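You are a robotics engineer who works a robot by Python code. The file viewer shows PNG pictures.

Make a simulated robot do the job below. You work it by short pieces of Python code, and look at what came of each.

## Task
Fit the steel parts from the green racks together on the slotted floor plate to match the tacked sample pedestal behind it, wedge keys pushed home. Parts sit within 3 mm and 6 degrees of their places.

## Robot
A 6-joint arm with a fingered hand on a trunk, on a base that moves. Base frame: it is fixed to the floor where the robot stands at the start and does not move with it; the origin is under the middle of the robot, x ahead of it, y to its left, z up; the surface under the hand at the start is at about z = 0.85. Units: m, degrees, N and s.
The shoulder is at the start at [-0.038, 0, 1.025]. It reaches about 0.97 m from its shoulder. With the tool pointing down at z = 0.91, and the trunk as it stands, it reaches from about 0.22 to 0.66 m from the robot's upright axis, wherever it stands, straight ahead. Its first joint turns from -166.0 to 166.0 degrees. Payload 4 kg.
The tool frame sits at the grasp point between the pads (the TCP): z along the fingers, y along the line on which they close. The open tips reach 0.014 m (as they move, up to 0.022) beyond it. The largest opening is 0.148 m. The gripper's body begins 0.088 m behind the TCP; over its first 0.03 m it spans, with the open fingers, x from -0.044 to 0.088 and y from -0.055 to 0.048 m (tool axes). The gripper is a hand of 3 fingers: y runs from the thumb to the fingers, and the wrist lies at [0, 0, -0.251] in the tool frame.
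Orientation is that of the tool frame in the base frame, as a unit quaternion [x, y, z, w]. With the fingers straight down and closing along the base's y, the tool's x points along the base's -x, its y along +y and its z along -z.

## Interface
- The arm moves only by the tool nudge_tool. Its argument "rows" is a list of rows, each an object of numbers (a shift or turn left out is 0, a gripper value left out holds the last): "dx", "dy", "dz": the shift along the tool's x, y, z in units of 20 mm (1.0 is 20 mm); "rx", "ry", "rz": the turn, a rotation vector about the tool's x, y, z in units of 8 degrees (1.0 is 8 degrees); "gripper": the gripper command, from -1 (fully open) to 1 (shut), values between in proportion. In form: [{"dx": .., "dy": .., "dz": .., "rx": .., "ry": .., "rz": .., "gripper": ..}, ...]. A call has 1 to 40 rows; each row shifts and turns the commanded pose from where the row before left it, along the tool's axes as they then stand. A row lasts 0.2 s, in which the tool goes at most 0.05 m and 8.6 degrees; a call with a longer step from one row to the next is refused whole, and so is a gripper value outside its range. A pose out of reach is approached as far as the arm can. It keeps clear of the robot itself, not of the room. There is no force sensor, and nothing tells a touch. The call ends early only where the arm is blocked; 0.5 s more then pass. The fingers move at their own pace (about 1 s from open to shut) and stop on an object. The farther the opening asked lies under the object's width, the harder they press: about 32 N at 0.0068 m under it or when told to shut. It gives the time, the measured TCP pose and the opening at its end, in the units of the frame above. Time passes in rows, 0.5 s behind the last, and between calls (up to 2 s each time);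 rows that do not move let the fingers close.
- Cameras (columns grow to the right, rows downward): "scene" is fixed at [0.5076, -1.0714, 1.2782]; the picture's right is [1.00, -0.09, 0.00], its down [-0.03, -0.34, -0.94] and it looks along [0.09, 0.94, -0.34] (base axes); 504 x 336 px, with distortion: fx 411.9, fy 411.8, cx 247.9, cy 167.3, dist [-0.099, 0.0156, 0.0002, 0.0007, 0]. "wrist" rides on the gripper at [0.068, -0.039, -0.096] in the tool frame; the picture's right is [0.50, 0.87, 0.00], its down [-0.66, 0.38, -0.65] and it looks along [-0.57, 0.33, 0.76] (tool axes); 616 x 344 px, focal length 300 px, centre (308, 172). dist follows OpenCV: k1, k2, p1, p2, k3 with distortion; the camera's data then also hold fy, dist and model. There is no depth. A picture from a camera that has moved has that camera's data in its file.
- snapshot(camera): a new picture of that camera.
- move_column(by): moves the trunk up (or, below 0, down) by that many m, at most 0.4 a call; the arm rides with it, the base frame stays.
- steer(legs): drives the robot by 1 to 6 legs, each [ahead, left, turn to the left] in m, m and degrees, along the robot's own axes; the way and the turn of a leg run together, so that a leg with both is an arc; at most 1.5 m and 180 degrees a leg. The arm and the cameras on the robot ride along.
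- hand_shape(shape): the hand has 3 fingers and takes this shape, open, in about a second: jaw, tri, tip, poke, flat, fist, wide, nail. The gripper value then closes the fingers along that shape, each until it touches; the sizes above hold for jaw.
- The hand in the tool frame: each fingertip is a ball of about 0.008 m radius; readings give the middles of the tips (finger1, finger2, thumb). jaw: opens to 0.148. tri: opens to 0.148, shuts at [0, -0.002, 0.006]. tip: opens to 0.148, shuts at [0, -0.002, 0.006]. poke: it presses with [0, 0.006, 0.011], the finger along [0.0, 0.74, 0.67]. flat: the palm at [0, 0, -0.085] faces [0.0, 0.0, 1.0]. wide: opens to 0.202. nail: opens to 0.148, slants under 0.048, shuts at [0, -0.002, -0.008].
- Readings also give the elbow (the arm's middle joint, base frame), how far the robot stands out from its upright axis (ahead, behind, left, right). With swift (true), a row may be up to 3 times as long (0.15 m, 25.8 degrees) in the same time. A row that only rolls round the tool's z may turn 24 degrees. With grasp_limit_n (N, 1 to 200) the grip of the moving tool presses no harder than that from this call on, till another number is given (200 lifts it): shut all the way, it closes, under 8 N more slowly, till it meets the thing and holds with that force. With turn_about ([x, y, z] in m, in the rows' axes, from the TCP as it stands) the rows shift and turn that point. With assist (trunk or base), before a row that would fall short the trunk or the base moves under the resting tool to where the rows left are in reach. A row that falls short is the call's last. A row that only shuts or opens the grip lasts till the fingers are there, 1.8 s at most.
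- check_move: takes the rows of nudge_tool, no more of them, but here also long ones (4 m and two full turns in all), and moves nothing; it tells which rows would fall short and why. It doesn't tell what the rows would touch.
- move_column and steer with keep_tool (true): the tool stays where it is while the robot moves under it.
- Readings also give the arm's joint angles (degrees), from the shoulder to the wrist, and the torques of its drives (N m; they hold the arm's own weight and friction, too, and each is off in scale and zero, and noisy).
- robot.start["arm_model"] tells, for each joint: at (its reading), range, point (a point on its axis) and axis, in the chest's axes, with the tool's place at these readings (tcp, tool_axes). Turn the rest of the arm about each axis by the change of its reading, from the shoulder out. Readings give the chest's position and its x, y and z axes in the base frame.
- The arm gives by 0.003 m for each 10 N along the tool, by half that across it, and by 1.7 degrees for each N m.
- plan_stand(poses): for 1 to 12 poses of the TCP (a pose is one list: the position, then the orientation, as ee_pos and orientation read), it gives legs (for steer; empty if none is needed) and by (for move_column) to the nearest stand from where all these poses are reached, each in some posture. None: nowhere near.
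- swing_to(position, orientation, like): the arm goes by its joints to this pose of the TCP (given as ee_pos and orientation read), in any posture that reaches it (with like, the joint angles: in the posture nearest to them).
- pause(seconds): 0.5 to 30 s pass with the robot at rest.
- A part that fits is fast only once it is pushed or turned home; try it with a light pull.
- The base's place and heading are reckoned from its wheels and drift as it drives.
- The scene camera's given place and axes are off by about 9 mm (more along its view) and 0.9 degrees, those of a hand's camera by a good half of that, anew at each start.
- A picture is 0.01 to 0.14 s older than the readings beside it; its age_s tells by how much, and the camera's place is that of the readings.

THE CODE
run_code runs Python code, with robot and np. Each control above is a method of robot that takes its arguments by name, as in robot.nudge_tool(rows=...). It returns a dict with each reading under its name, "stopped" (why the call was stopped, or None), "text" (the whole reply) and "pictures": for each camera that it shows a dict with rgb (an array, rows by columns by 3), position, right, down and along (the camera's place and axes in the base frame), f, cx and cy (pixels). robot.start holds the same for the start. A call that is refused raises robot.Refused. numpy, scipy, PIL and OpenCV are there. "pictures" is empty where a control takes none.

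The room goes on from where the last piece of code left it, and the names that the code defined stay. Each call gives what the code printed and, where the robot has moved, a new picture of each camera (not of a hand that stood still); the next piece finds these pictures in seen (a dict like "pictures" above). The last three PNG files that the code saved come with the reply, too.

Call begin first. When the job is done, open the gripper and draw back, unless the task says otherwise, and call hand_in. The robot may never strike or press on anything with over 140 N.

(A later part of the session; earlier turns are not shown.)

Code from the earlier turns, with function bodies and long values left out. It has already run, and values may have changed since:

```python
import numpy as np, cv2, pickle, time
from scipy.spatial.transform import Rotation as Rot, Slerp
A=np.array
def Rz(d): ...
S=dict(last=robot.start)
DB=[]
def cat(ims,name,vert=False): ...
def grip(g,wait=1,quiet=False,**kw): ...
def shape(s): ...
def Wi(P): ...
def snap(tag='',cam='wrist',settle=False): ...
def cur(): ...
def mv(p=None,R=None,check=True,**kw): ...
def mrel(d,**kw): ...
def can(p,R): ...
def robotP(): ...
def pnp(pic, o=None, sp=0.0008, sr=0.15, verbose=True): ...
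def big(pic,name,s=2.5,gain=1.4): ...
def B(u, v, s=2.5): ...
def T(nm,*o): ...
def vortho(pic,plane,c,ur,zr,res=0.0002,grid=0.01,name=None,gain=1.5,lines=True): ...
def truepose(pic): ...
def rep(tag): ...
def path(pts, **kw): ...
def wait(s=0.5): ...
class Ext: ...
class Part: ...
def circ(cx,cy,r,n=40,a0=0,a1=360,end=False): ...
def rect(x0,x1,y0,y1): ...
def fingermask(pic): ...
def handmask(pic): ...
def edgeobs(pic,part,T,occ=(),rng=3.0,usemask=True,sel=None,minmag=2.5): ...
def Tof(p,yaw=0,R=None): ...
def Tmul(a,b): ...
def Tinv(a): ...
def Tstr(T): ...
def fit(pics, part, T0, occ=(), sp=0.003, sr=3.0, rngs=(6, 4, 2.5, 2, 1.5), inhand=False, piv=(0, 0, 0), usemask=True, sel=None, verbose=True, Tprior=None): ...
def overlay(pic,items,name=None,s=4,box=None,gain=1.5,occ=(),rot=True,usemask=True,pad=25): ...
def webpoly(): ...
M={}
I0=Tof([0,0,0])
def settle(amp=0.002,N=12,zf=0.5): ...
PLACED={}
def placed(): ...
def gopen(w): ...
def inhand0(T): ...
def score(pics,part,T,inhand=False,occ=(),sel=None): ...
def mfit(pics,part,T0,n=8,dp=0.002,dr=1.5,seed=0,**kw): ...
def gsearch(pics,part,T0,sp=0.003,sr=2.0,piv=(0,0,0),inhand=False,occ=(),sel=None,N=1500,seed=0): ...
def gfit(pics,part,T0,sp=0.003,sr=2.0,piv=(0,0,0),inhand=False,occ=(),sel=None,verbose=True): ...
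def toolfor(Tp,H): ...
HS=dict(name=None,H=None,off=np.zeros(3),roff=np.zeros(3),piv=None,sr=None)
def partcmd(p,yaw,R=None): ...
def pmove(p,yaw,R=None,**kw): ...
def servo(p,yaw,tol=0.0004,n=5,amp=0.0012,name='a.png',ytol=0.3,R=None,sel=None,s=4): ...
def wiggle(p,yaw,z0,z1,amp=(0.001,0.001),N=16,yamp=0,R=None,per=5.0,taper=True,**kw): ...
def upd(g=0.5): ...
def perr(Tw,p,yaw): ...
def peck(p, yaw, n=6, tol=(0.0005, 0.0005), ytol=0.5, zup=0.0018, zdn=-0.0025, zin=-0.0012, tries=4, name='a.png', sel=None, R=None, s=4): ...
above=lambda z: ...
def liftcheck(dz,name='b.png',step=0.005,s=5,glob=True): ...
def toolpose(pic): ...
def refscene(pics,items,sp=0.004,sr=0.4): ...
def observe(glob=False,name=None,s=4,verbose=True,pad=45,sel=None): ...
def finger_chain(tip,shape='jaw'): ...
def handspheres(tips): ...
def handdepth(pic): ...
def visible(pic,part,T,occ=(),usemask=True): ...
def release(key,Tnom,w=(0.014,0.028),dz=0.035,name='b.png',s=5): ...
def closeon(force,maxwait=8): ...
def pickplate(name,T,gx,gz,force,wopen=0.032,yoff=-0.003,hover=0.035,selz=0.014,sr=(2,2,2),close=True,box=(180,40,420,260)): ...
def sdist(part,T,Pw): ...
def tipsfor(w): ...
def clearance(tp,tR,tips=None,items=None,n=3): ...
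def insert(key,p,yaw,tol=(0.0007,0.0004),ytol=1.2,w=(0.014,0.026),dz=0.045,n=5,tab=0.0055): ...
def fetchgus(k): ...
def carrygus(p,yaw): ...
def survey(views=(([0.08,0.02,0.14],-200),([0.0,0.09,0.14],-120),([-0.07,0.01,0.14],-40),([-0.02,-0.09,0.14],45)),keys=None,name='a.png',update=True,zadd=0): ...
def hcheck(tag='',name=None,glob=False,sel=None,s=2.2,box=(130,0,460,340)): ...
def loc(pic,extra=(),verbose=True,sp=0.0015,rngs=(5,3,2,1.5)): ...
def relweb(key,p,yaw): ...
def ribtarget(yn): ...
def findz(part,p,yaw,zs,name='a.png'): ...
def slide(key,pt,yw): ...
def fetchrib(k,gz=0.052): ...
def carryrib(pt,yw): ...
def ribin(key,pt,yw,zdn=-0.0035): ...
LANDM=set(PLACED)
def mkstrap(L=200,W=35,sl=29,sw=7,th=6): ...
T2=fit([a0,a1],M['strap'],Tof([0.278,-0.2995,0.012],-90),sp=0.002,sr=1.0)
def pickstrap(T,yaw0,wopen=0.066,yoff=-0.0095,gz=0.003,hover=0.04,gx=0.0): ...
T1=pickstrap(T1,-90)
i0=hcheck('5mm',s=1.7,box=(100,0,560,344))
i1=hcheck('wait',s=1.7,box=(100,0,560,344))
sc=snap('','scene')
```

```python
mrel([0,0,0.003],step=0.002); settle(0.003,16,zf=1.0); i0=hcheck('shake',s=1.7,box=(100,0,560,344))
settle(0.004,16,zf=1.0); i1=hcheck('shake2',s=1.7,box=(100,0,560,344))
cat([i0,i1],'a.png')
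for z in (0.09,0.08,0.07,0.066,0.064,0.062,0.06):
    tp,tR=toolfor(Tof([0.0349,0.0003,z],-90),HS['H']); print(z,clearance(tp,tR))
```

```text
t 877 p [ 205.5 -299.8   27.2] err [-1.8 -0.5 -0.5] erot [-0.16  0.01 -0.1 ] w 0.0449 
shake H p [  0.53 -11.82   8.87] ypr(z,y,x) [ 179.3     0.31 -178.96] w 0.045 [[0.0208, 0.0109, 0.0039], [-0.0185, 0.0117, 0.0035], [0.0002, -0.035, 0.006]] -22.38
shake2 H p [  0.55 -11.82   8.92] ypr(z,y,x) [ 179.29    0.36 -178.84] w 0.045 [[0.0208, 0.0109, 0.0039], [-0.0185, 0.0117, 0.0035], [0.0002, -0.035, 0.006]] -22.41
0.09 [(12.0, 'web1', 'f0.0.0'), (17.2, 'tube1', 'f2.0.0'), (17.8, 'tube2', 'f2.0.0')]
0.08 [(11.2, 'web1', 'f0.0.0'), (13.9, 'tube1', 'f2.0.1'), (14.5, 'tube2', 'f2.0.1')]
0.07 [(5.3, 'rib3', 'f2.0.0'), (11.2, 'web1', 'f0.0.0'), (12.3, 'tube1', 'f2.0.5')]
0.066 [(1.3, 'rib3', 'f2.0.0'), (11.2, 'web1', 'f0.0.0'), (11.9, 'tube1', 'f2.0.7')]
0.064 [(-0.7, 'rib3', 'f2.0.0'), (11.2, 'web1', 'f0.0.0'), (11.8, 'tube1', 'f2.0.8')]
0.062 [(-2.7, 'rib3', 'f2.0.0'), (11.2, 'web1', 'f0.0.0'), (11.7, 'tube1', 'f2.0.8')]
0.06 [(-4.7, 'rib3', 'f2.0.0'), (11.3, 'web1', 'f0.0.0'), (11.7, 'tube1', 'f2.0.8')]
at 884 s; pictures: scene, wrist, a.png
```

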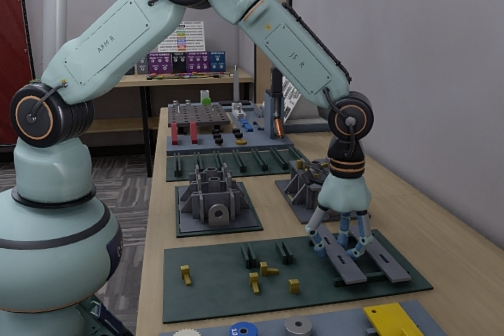

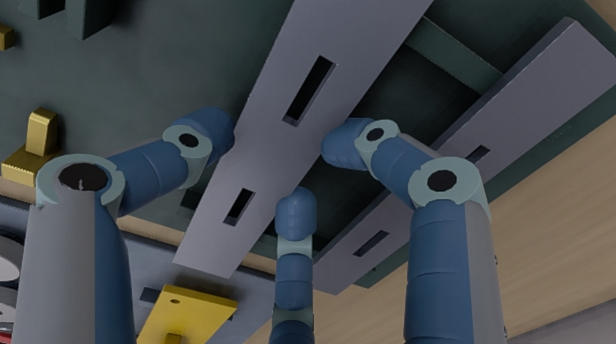

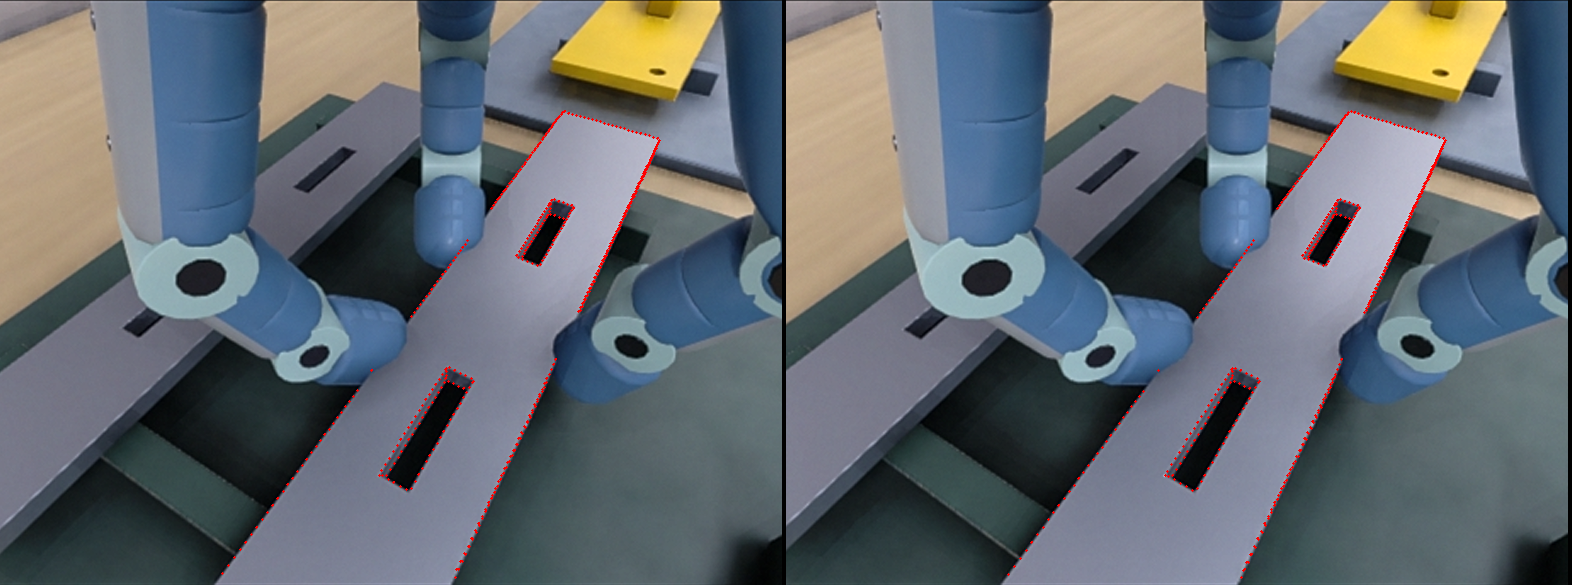

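```python
mrel([0,0,0.03],step=0.006); hcheck('up')
mrel([0,0,0.075],step=0.012); hcheck('up2')
cp,cR=cur()
mv([0.09,-0.22,cp[2]],step=0.015); hcheck('mid')
pt=A([0.03487,0.0003,0.0]); yw=-90.0
HS['off']=np.zeros(3); HS['roff']=np.zeros(3)
pmove(pt+[0,0,0.118],yw,step=0.015); settle(0.0015,8)
Tw=observe(False,'a.png',s=2.5); upd(1.0)
```

```text
t 886 p [ 205.7 -299.1   59.1] err [-1.6  0.1  1.4] erot [-0.17 -0.15 -0.1 ] w 0.045 
up H p [  0.42 -11.77   9.19] ypr(z,y,x) [ 179.31    0.45 -178.39] w 0.045 [[0.0208, 0.0109, 0.0039], [-0.0185, 0.0117, 0.0035], [0.0002, -0.035, 0.006]] -21.82
t 888 p [ 208.2 -299.   131.8] err [ 0.9  0.2 -0.9] erot [-0.16  0.01 -0.1 ] w 0.045 
up2 H p [  0.45 -11.85   9.34] ypr(z,y,x) [ 179.4     0.63 -178.31] w 0.045 [[0.0208, 0.0109, 0.0039], [-0.0185, 0.0117, 0.0035], [0.0002, -0.035, 0.006]] -20.89
t 890 p [  90.2 -220.5  136. ] err [ 0.2 -0.5  3.3] erot [-0.24  0.09 -0.18] w 0.0449 
mid H p [  0.39 -11.7    9.37] ypr(z,y,x) [ 179.37    0.45 -178.28] w 0.0449 [[0.0202, 0.0108, 0.0035], [-0.0185, 0.0117, 0.0035], [0.0002, -0.035, 0.006]] -15.38
t 894 p [ 46.2  -0.9 127.4] err [-0.6 -0.6  0.4] erot [-0.04  0.04  0.18] w 0.0449 
loc: true-cmd [-0.18 -2.55  1.57] [0.02 0.09 0.01]
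  part p [ 34.69  -2.17 119.71] ypr(z,y,x) [-89.8    0.21  -0.23] | slip [-0.1  0.   0.1] [-0.1  0.1  0.1] tq -13.24 -5.84
at 896 s; pictures: scene, wrist, a.png
```

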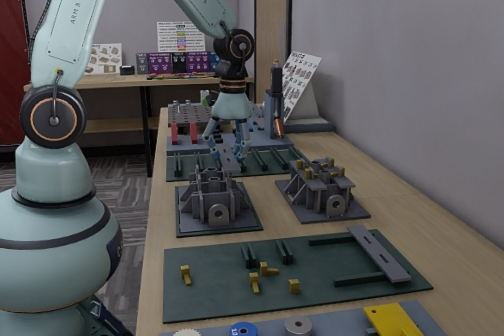

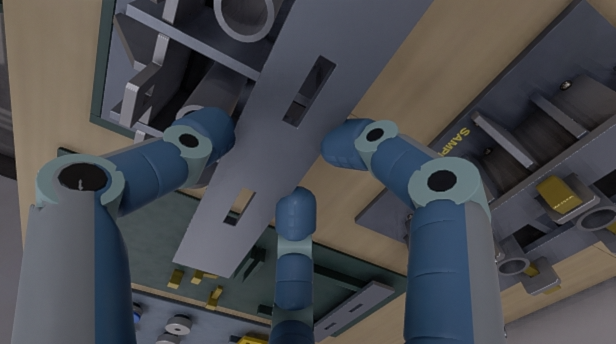

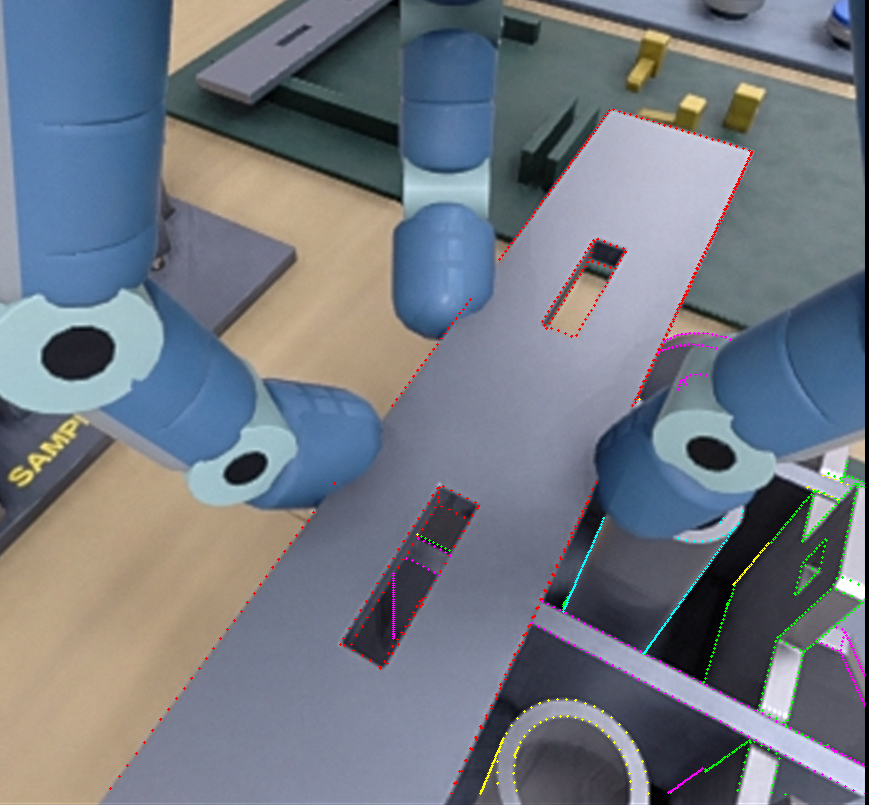

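```python
LANDM.add('rib3')
pmove(pt+[0,0,0.100],yw,step=0.005); Tw=observe(False); upd(0.7)
pmove(pt+[0,0,0.093],yw,step=0.003); HS['scene']=True; Tw=observe(False,'a.png',s=3); upd(0.5)
```

```text
t 897 p [ 46.8   0.6 109. ] err [-0.1 -1.6  1.6] erot [0.25 0.18 0.38] w 0.0449 
loc: true-cmd [-0.05 -1.76  1.92] [0.1  0.13 0.11]
  part p [ 34.98   1.01 100.29] ypr(z,y,x) [-89.79   0.13  -0.39] | slip [ 0.1  0.  -0.1] [-0.2 -0.   0. ] tq -13.46 -5.18
t 898 p [ 45.7   0.1 102.3] err [-1.2 -1.6  2. ] erot [ 0.29  0.02 -0.04] w 0.0449 
loc: true-cmd [ 0.68 -1.38  2.58] [0.06 0.05 0.02]
  part p [35.67  0.94 93.64] ypr(z,y,x) [-90.31   0.04   0.12] | slip [ 0.   0.  -0.1] [-0. -0. -0.] tq -14.12 -5.16
at 898 s; pictures: scene, wrist, a.png
```

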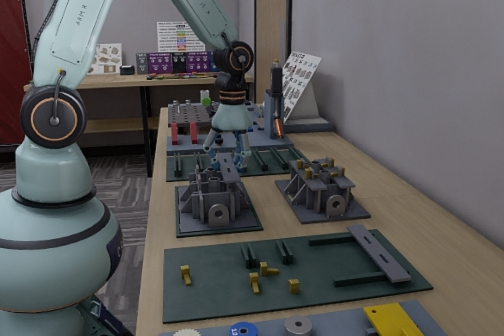

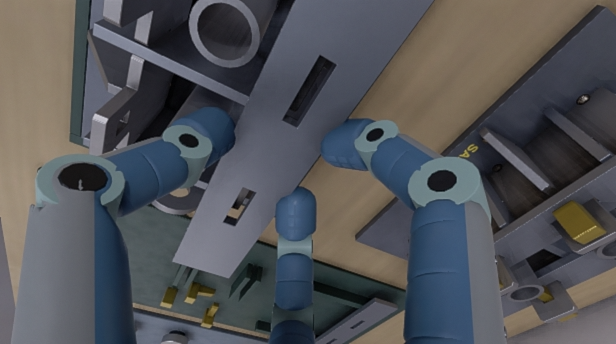

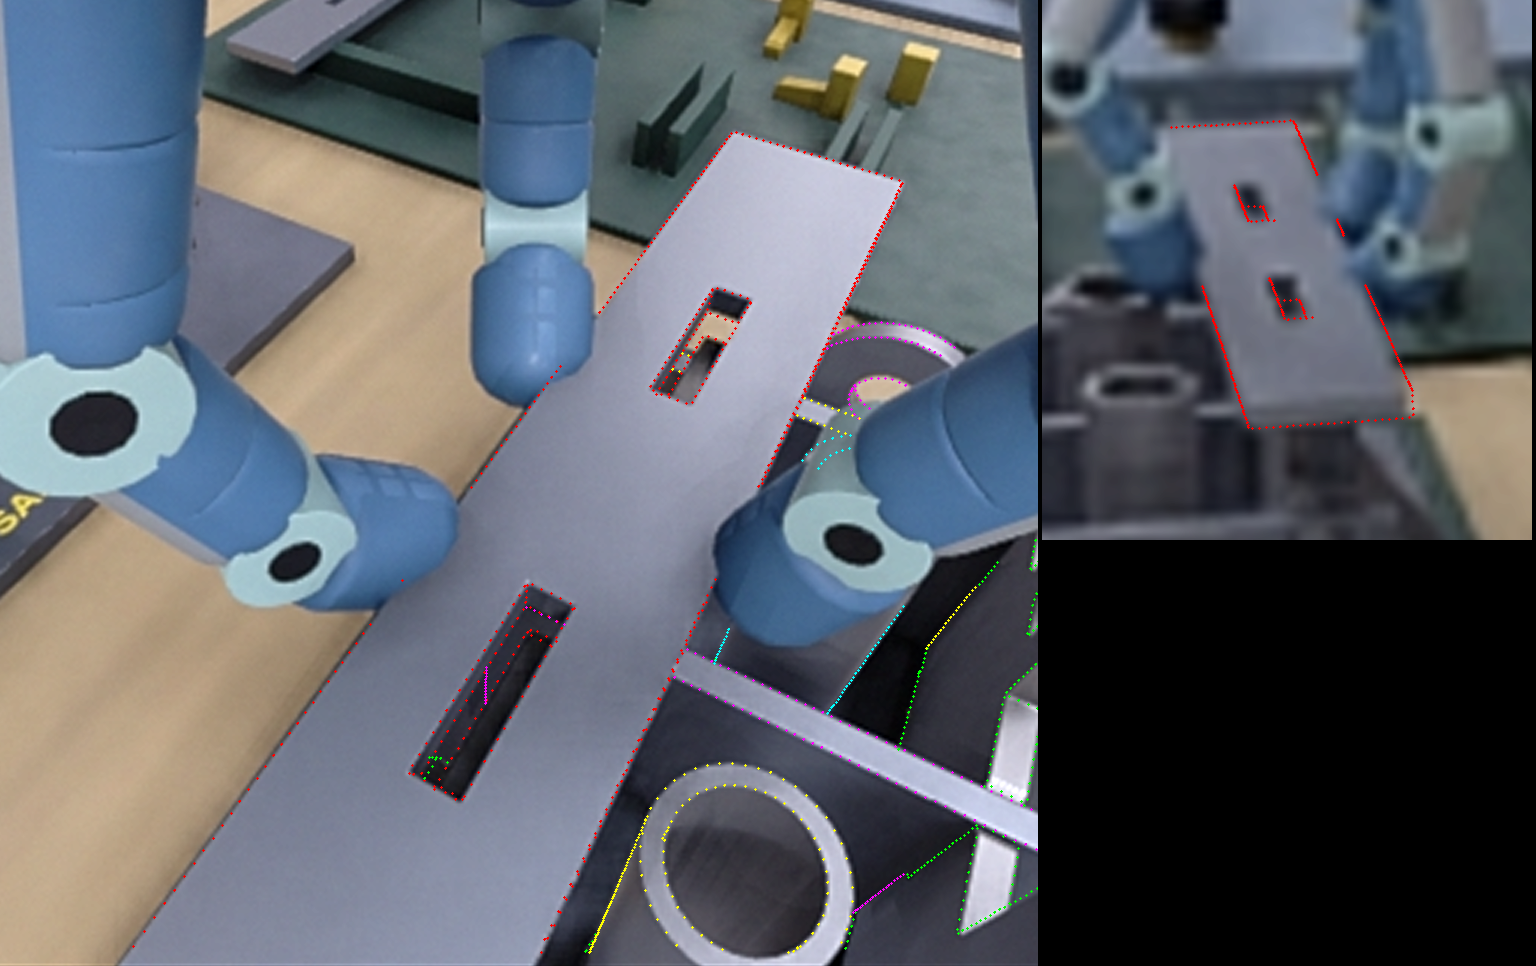

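```python
ok=peck(pt+[0,0,0.090],yw,n=3,tol=(0.0007,0.00035),ytol=0.3,zup=0.0018,zdn=-0.0025,zin=-0.0015,tries=6,s=3)
print(ok,S['last']['fingertips'],Tstr(HS['H']))
```

```text
up 0 0 [-0.07 -0.54  1.81] [ 0.28  0.16 -0.31]
 up 0 1 [-0.05  1.04  1.1 ] [ 0.18 -0.3   0.16]
 up 0 2 [-0.2  -0.45  0.6 ] [ 0.2  -0.27  0.18]
 up 0 3 [-0.38 -0.56  1.6 ] [-0.17 -0.19  0.14]
 up 0 4 [ 0.14 -0.6   1.7 ] [-0.08  0.26 -0.28]
 up 0 5 [ 0.15 -0.49  1.66] [-0.05  0.24 -0.31]
DOWN 0 [ 0.41  0.58 -2.27] [0.15 0.04 0.09] tq -14.38
True [[0.0202, 0.0108, 0.0035], [-0.0185, 0.0117, 0.0035], [0.0002, -0.035, 0.006]] p [  0.49 -11.7    9.28] ypr(z,y,x) [ 179.41    0.44 -178.27]
at 902 s; pictures: scene, wrist, a.png
```

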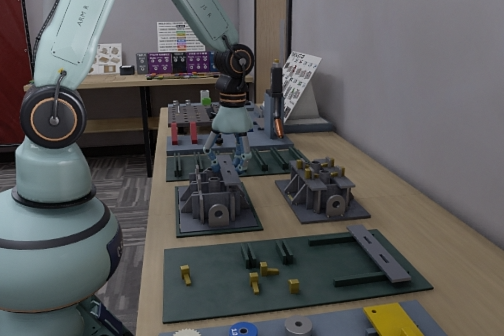

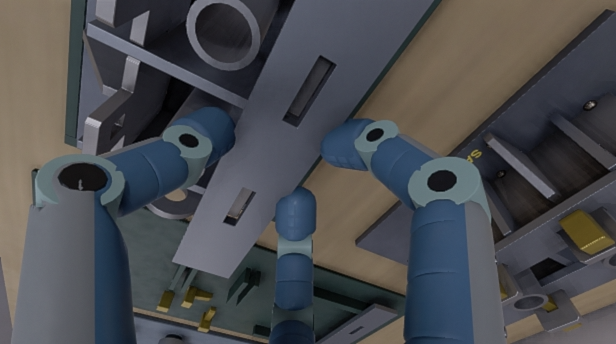

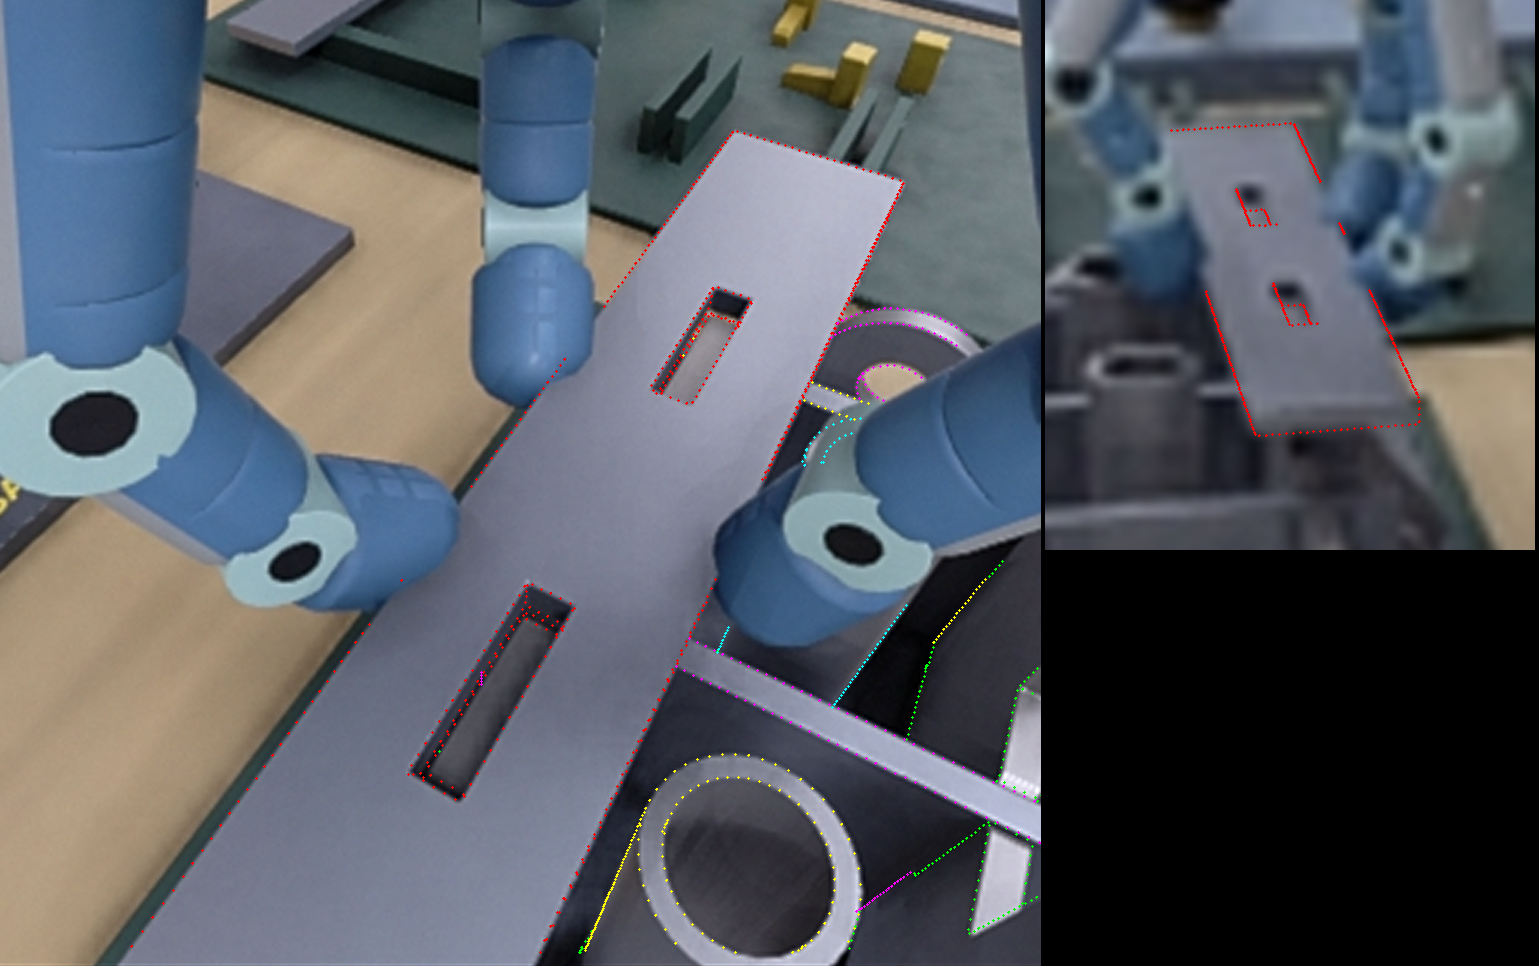

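```python
def strapdown(pt,yw,zs=(0.085,0.081,0.076,0.071,0.067,0.065)):
    for z in zs:
        pmove(pt+[0,0,z],yw,step=0.0015,quiet=True,check=False)
        Tw=observe(False,'a.png',s=3,verbose=False); e,er=perr(Tw,pt+[0,0,z],yw)
        print(z,np.round(e*1e3,2),np.round(er,2),'H',Tstr(HS['H']),'tq',S['last']['joint torques'][1])
        if e[2]>0.002: return False
        upd(0.25)
    return True
print(strapdown(pt,yw),S['last']['fingertips'])
```

```text
0.085 [-0.32  0.2   0.67] [0.77 0.1  0.16] H p [  0.35 -11.7    9.25] ypr(z,y,x) [ 179.39    0.4  -177.61] tq -14.73
0.081 [-0.25 -0.06  0.09] [-0.65 -0.    0.12] H p [  0.52 -11.71   9.16] ypr(z,y,x) [ 179.38    0.21 -178.05] tq -15.36
0.076 [-0.5  -0.08  1.53] [ 0.23 -0.01  0.15] H p [  0.59 -11.7    9.14] ypr(z,y,x) [ 179.36    0.16 -177.76] tq -14.99
0.071 [-0.45 -0.26  0.15] [-0.44  0.01  0.16] H p [  0.54 -11.69   9.33] ypr(z,y,x) [ 179.45    0.23 -178.08] tq -14.78
0.067 [-0.4   0.27 -0.02] [-0.08 -0.13  0.18] H p [  0.53 -11.69   9.39] ypr(z,y,x) [ 179.35    0.31 -178.01] tq -15.37
0.065 [-0.26  0.64  1.21] [-0.02 -0.31  0.08] H p [  0.53 -11.73   9.37] ypr(z,y,x) [ 179.48    0.44 -178.13] tq -15.18
True [[0.0202, 0.0108, 0.0035], [-0.0185, 0.0117, 0.0035], [0.0002, -0.035, 0.006]]
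at 907 s; pictures: scene, wrist, a.png
```

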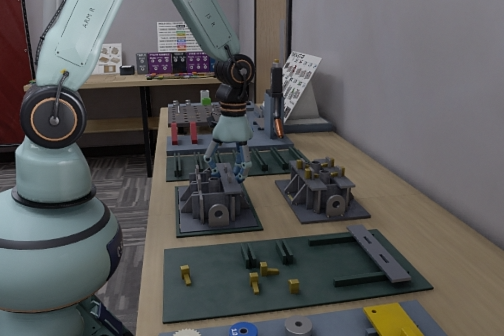

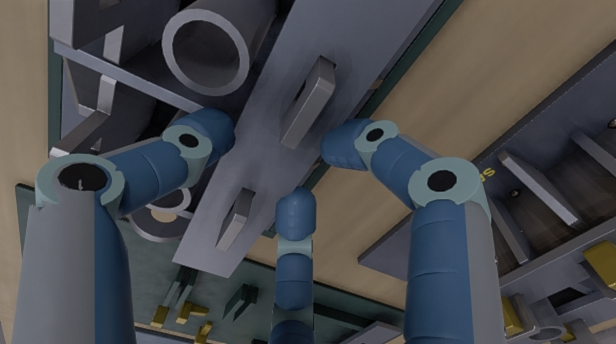

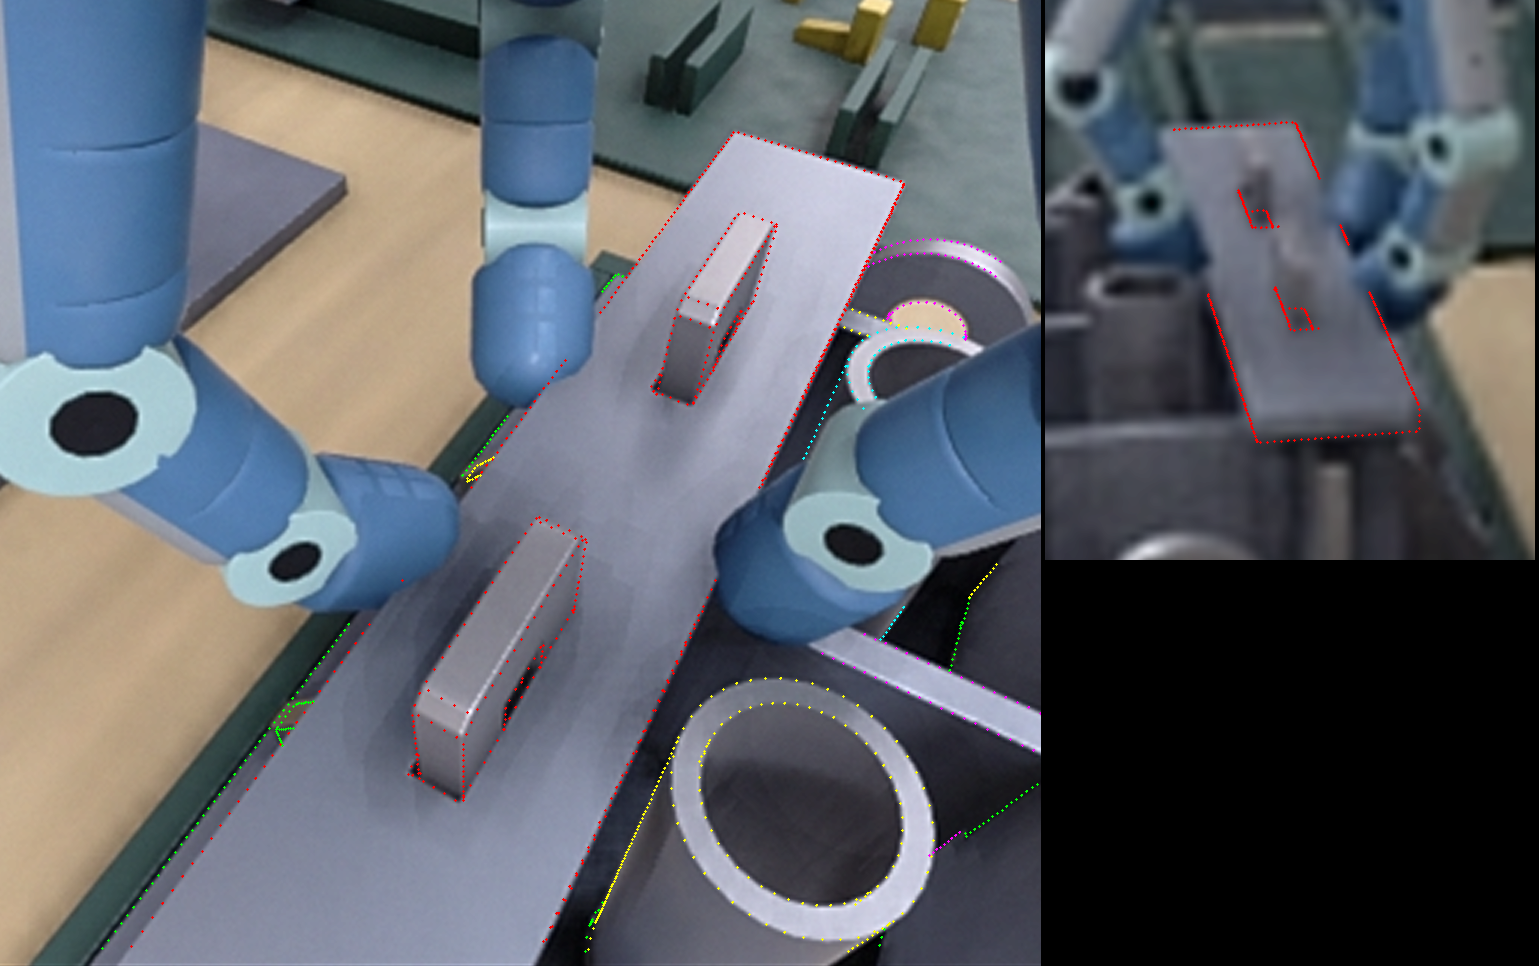

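```python
mrel([0,0,-0.002],n=3,quiet=True,check=False); Tw=observe(False,None)
grip(1,wait=2,grasp_limit_n=4)
grip(gopen(0.056),wait=2); grip(gopen(0.064),wait=1)
mrel([0,0,0.045],step=0.008)
a=snap(); loc(a,extra=[(M['strap'],Tof(pt+[0,0,0.06],yw))]); sc=snap('','scene'); sc['mate']=a
T_=fit([a,sc],M['strap'],Tof(pt+[0,0,0.06],yw),sp=0.001,sr=1.5,occ=placed()+[(M['plate'],I0)],rngs=(4,2.5,1.5))
overlay(a,[(M['strap'],T_),(M['plate'],I0)]+placed(),'a.png',s=3,pad=40)
```

```text
loc: true-cmd [ 0.14 -0.7   2.54] [-0.    0.02  0.12]
  part p [35.55  0.6  64.02] ypr(z,y,x) [-89.96  -0.24   0.01] | slip [ 0.   0.1 -0. ] [ 0.   0.1 -0. ] tq -14.71 -4.45
g 1 w 0.045 tips [[0.0218, 0.0128, 0.0058], [-0.0208, 0.0134, 0.0053], [-0.0001, -0.0347, 0.0055]] None
g 0.2432432432432432 w 0.0559 tips [[0.0271, 0.0157, 0.0059], [-0.0251, 0.0157, 0.0046], [-0.0004, -0.0405, 0.006]] None
g 0.1351351351351351 w 0.0667 tips [[0.0339, 0.0203, 0.0065], [-0.0339, 0.0199, 0.0058], [0.0002, -0.043, 0.0061]] None
t 913 p [ 45.7   0.3 116.5] err [-1.6 -0.4  1. ] erot [-0.2   0.07  0.23] w 0.0634 
loc: true-cmd [-0.55 -0.57  0.94] [0.03 0.04 0.2 ]
fit p [35.    0.7  59.91] ypr(z,y,x) [-90.2    0.02   0.2 ] n [396, 328] rms 0.17 sd [0.15 0.04 0.19] [0.52 0.11 0.04]
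at 913 s; pictures: scene, wrist, a.png
```

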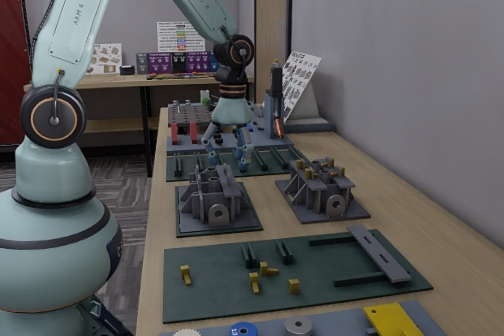

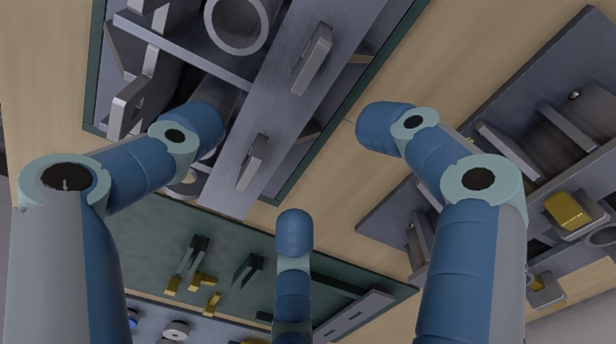

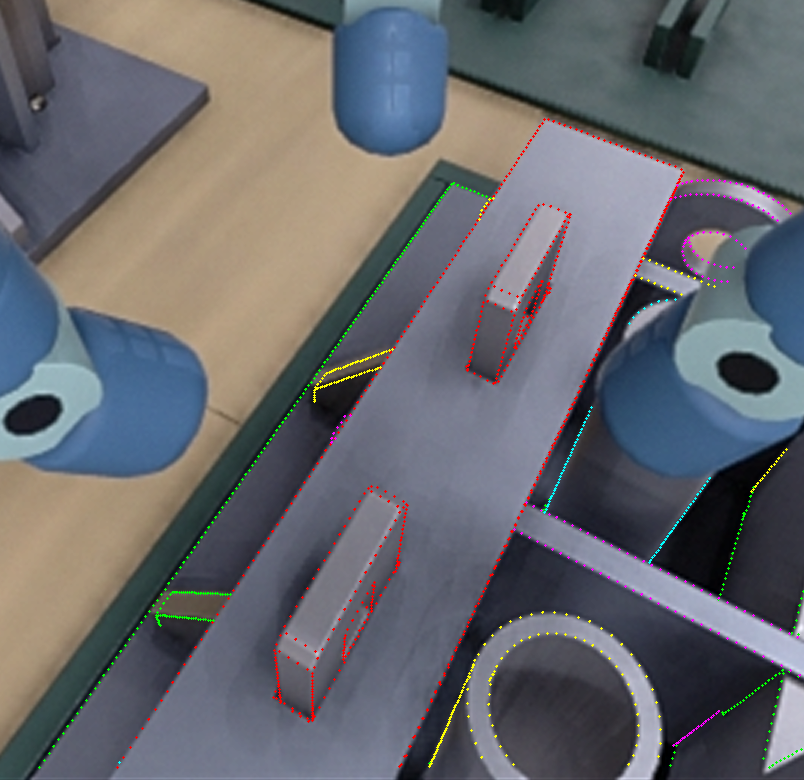

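```python
PLACED['strap1']=Tof([0.0350,0.0006,0.060],-90.1); LANDM.add('strap1')
mrel([0,0,0.02],step=0.01)
mv([0.09,-0.2,0.135],-90,step=0.025); mv([0.288,-0.3,0.10],-90,step=0.025)
T2=pickstrap(T2,-90,gz=0.0018)
```

```text
t 914 p [ 46.6  -0.3 135. ] err [-0.8 -1.  -0.5] erot [-0.2   0.07  0.23] w 0.0634 
t 916 p [  91.2 -201.1  138.3] err [ 1.2 -1.1  3.3] erot [ 0.17  0.15 -0.05] w 0.0634 
t 918 p [ 286.8 -301.9   98.5] err [-1.2 -1.9 -1.5] erot [0.34 0.31 0.11] w 0.0634 
g 0.108108108108108 w 0.0654 tips [[0.0348, 0.02, 0.0058], [-0.0347, 0.0193, 0.0063], [-0.0003, -0.0404, 0.0061]] None
t 920 p [ 286.6 -299.4   61.1] err [-1.5 -0.1  2. ] erot [0.25 0.07 0.06] w 0.0655 
fit p [ 279.47 -299.     11.7 ] ypr(z,y,x) [-90.06   0.05   0.35] n [495] rms 0.18 sd [0.14 0.05 0.2 ] [0.19 0.11 0.05]
t 923 p [ 287.1 -299.3   18.8] err [-1.9 -0.3 -0.7] erot [0.25 0.07 0.09] w 0.0655 
fit p [ 279.05 -301.09   11.13] ypr(z,y,x) [-90.21  -0.25   0.38] n [512] rms 0.24 sd [0.18 0.05 0.14] [0.18 0.08 0.04]
grip point in tool [-1.7 -9.4  6.2] p [-1.72 -9.43  7.98] ypr(z,y,x) [-179.77    0.44 -179.53]
fit p [ 278.92 -300.55   10.55] ypr(z,y,x) [-90.21  -0.3    0.42] n [507] rms 0.23 sd [0.17 0.05 0.14] [0.18 0.08 0.04]
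grip point in tool [-0.3 -9.9  6.9] p [-0.34 -9.84  8.73] ypr(z,y,x) [-179.77    0.46 -179.49]
fit p [ 278.63 -300.22   11.7 ] ypr(z,y,x) [-90.03   0.01   0.33] n [509] rms 0.23 sd [0.13 0.05 0.14] [0.18 0.08 0.04]
grip point in tool [ 0.4 -9.5  5.7] p [ 0.35 -9.53  7.52] ypr(z,y,x) [-179.95    0.16 -179.61]
[[0.0348, 0.02, 0.0058], [-0.0347, 0.0193, 0.0063], [-0.0003, -0.0404, 0.0061]]
at 926 s; pictures: scene, wrist, a.png
```

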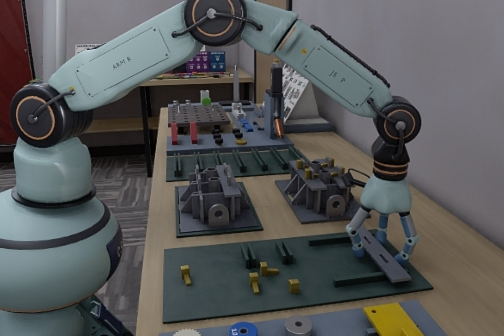

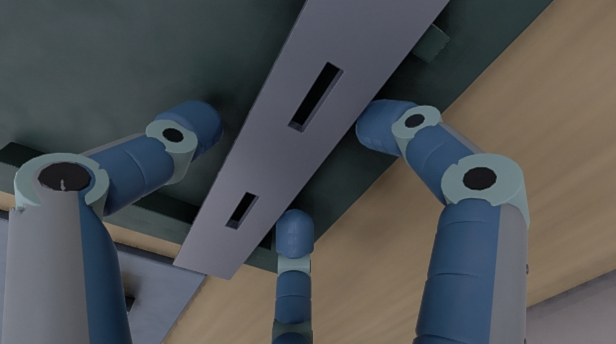

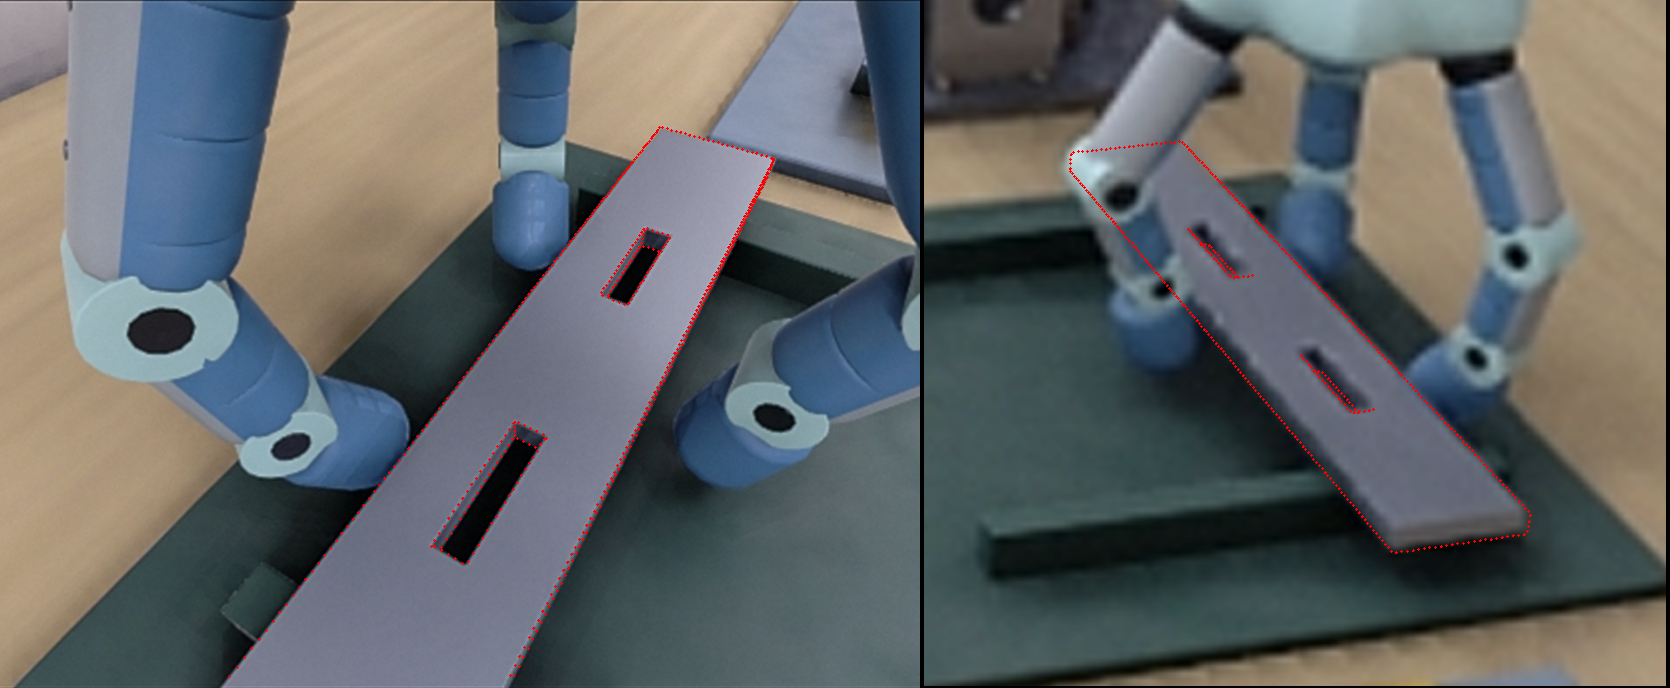

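```python
grip(gopen(0.057),wait=2,grasp_limit_n=8)
closeon(8); hcheck('8N')
closeon(14); i0=hcheck('14N',s=1.7,box=(100,0,560,344))
mrel([0,0,0.007],step=0.002); hcheck('7mm')
settle(0.003,16,zf=1.0); i1=hcheck('shake',s=1.7,box=(100,0,560,344))
cat([i0,i1],'a.png')
```

```text
g 0.22972972972972971 w 0.0555 tips [[0.0309, 0.0183, 0.0061], [-0.0315, 0.0188, 0.0061], [0.0001, -0.0372, 0.0062]] None
closed w 0.0437 [[0.0167, 0.0107, 0.0052], [-0.0196, 0.012, 0.0038], [0.0004, -0.0351, 0.0061]]
8N H p [ -0.17 -12.24   6.84] ypr(z,y,x) [179.53   0.09 179.76] w 0.0437 [[0.0167, 0.0107, 0.0052], [-0.0196, 0.012, 0.0038], [0.0004, -0.0351, 0.0061]] -23.52
closed w 0.0436 [[0.0158, 0.0109, 0.0053], [-0.0187, 0.0115, 0.0038], [-0.0001, -0.036, 0.0057]]
14N H p [ -0.34 -12.85   6.67] ypr(z,y,x) [179.87   0.1  179.79] w 0.0436 [[0.0158, 0.0109, 0.0053], [-0.0187, 0.0115, 0.0038], [-0.0001, -0.036, 0.0057]] -23.74
t 935 p [ 288.8 -301.8   25.5] err [ 0.1 -1.2 -0.1] erot [0.25 0.07 0.09] w 0.0437 
7mm H p [ -0.38 -13.12   6.93] ypr(z,y,x) [-179.69    0.26 -179.99] w 0.0437 [[0.0157, 0.01, 0.005], [-0.0195, 0.0103, 0.0041], [-0.0001, -0.036, 0.0057]] -26.76
shake H p [ -0.4  -13.15   6.97] ypr(z,y,x) [-179.66    0.26 -179.95] w 0.0437 [[0.0157, 0.01, 0.005], [-0.0195, 0.0103, 0.0041], [-0.0001, -0.036, 0.0057]] -25.73
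at 938 s; pictures: scene, wrist, a.png
```

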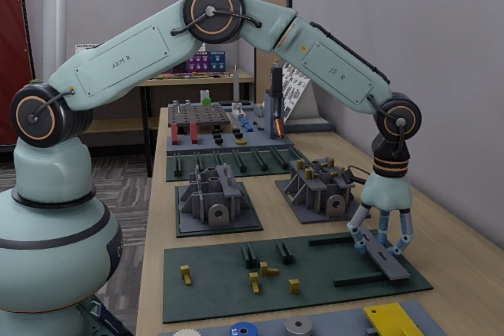

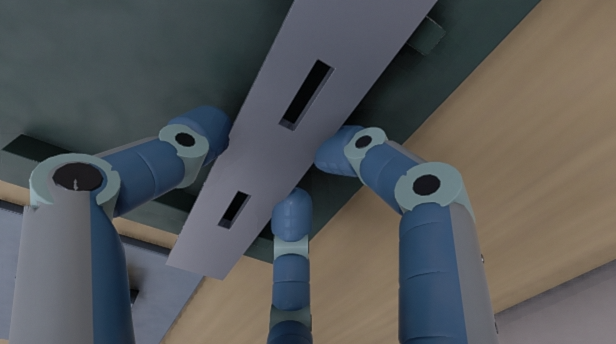

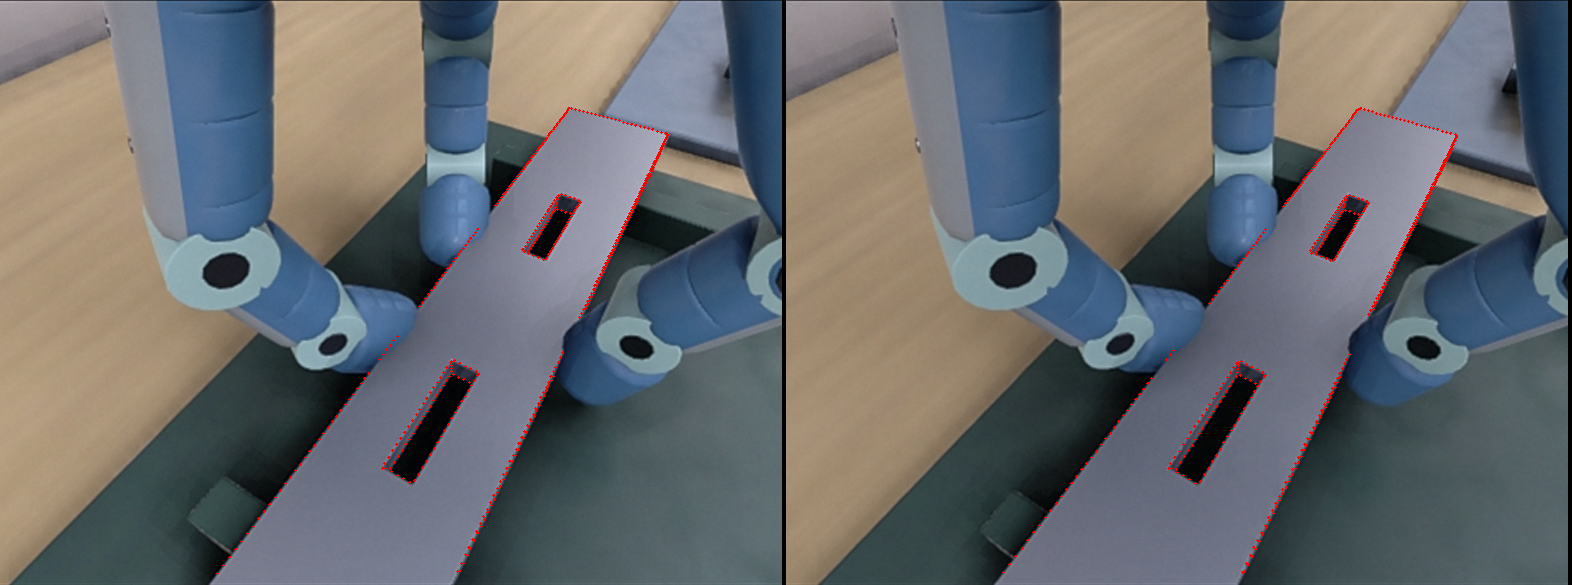

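```python
mrel([0,0,0.03],step=0.006); mrel([0,0,0.09],step=0.012); hcheck('up2')
cp,cR=cur()
mv([0.09,-0.22,cp[2]],step=0.015); mv([0.05,0.0,cp[2]],step=0.015); hcheck('mid')
mv(None,0,astep=6); mv(None,90,astep=6); hcheck('turned',name='a.png'); print(S['last']['joint angles'])
for p in ([-0.048,0,0.13],[-0.048,0,0.07],[-0.056,0,0.13],[-0.056,0,0.07]): print(p,can(p,90))
```

```text
t 940 p [ 287.9 -301.5   58.4] err [-0.8 -0.9  2.8] erot [0.25 0.07 0.09] w 0.0437 
t 942 p [ 290.3 -300.5  145.6] err [ 1.6  0.1 -0. ] erot [0.25 0.07 0.09] w 0.0437 
up2 H p [ -0.91 -13.06   7.58] ypr(z,y,x) [-179.63    0.39 -179.06] w 0.0437 [[0.0157, 0.01, 0.005], [-0.0195, 0.0097, 0.004], [-0.0001, -0.036, 0.0057]] -23.87
t 945 p [  88.8 -221.1  146.1] err [-1.2 -1.1  0.5] erot [0.25 0.23 0.09] w 0.044 
t 948 p [ 49.8   0.3 146.5] err [-0.2  0.3  0.9] erot [0.01 0.16 0.01] w 0.044 
mid H p [ -0.57 -13.1    7.59] ypr(z,y,x) [-179.68    0.32 -178.62] w 0.044 [[0.0157, 0.01, 0.005], [-0.0195, 0.0097, 0.004], [-0.0001, -0.036, 0.0057]] -12.72
t 952 p [ 49.1   0.1 148.2] err [-0.9  0.1  2.6] erot [ 0.12  0.22 -0.11] w 0.044 
t 955 p [ 50.1   0.6 148.5] err [0.1 0.6 2.9] erot [ 0.25  0.23 -0.05] w 0.0441 
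turned H p [ -0.52 -13.16   7.44] ypr(z,y,x) [-179.72   -0.05 -178.95] w 0.0441 [[0.0146, 0.0105, 0.0045], [-0.0195, 0.0097, 0.004], [-0.0001, -0.036, 0.0057]] -12.91
[-15.5, 4.7, 0.0, 124.7, -2.5, 43.4, -162.4]
[-0.048, 0, 0.13] every row is in reach
[-0.048, 0, 0.07] every row is in reach
[-0.056, 0, 0.13] every row is in reach
[-0.056, 0, 0.07] every row is in reach
at 955 s; pictures: scene, wrist, a.png
```

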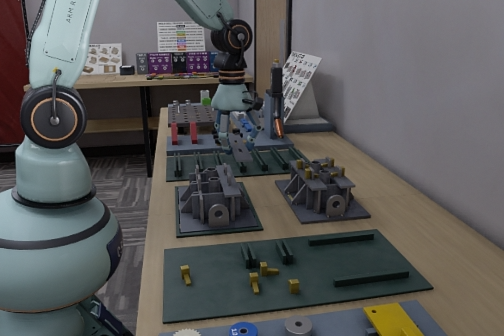

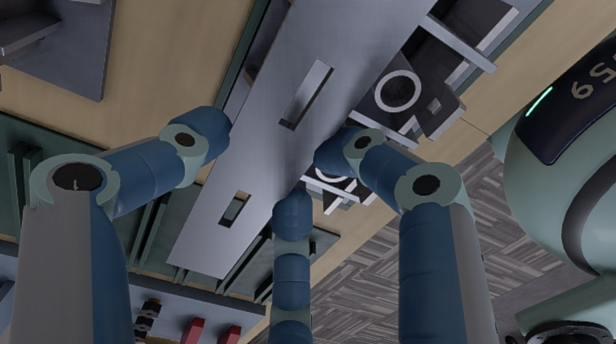

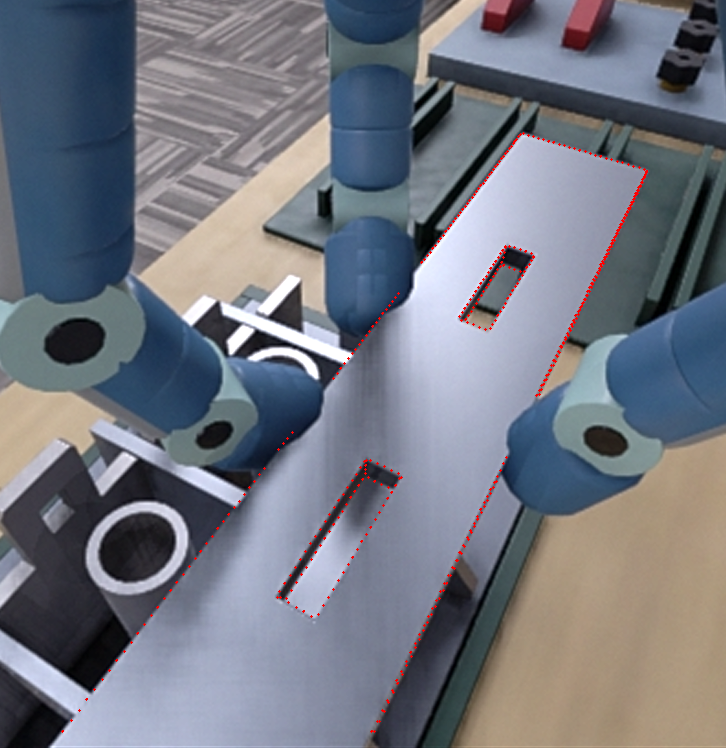

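```python
pt=A([-0.0346,-0.0004,0.0]); yw=90.0-0.04
for z in (0.07,0.068,0.066,0.064):
    tp,tR=toolfor(Tof(pt+[0,0,z],yw),HS['H']); print(z,clearance(tp,tR))
pmove(pt+[0,0,0.125],yw,step=0.012); settle(0.0015,8); Tw=observe(False); upd(1.0)
pmove(pt+[0,0,0.102],yw,step=0.005); Tw=observe(False); upd(0.7)
pmove(pt+[0,0,0.094],yw,step=0.003); HS['scene']=True; Tw=observe(False,'a.png',s=3); upd(0.5); print(S['last']['joint angles'])
```

```text
0.07 [(4.1, 'rib3', 'f2.0.0'), (11.3, 'web2', 'f1.0.0'), (12.0, 'tube2', 'f2.0.6')]
0.068 [(2.1, 'rib3', 'f2.0.0'), (11.3, 'web2', 'f1.0.0'), (11.8, 'tube2', 'f2.0.6')]
0.066 [(0.1, 'rib3', 'f2.0.0'), (11.3, 'web2', 'f1.0.0'), (11.7, 'tube2', 'f2.0.7')]
0.064 [(-1.9, 'rib3', 'f2.0.0'), (11.3, 'web2', 'f1.0.0'), (11.6, 'tube2', 'f2.0.8')]
t 958 p [-48.5   1.7 132.6] err [-1.   1.6  2.2] erot [0.2  0.15 0.02] w 0.0441 
loc: true-cmd [-0.57  1.5   2.56] [-0.01  0.33  0.16]
  part p [-35.03   2.32 125.05] ypr(z,y,x) [89.72 -0.3   0.79] | slip [ 0.2  0.1 -0.6] [ 0.4 -0.3 -0.2] tq -9.14 -5.2
t 961 p [-49.3  -0.7 110.2] err [-2.  2.  3.] erot [0.06 0.06 0.03] w 0.0441 
loc: true-cmd [0.05 2.2  2.41] [0.02 0.15 0.23]
  part p [-33.99   0.28 101.73] ypr(z,y,x) [90.12 -0.1  -0.25] | slip [-0.1  0.1 -0.2] [ 0.1 -0.1 -0. ] tq -9.15 -4.96
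t 962 p [-48.7  -2.9 101.8] err [-1.   0.2  2.3] erot [ 0.16 -0.08  0.14] w 0.0441 
loc: true-cmd [-0.71  0.82  2.67] [-0.02  0.1   0.14]
  part p [-35.14  -1.41  94.4 ] ypr(z,y,x) [90.    0.12 -0.05] | slip [0.2 0.  0.1] [0.2 0.1 0. ] tq -10.05 -4.66
[-21.1, -1.5, 0.0, 145.0, -7.7, 27.8, -152.3]
at 962 s; pictures: scene, wrist, a.png
```

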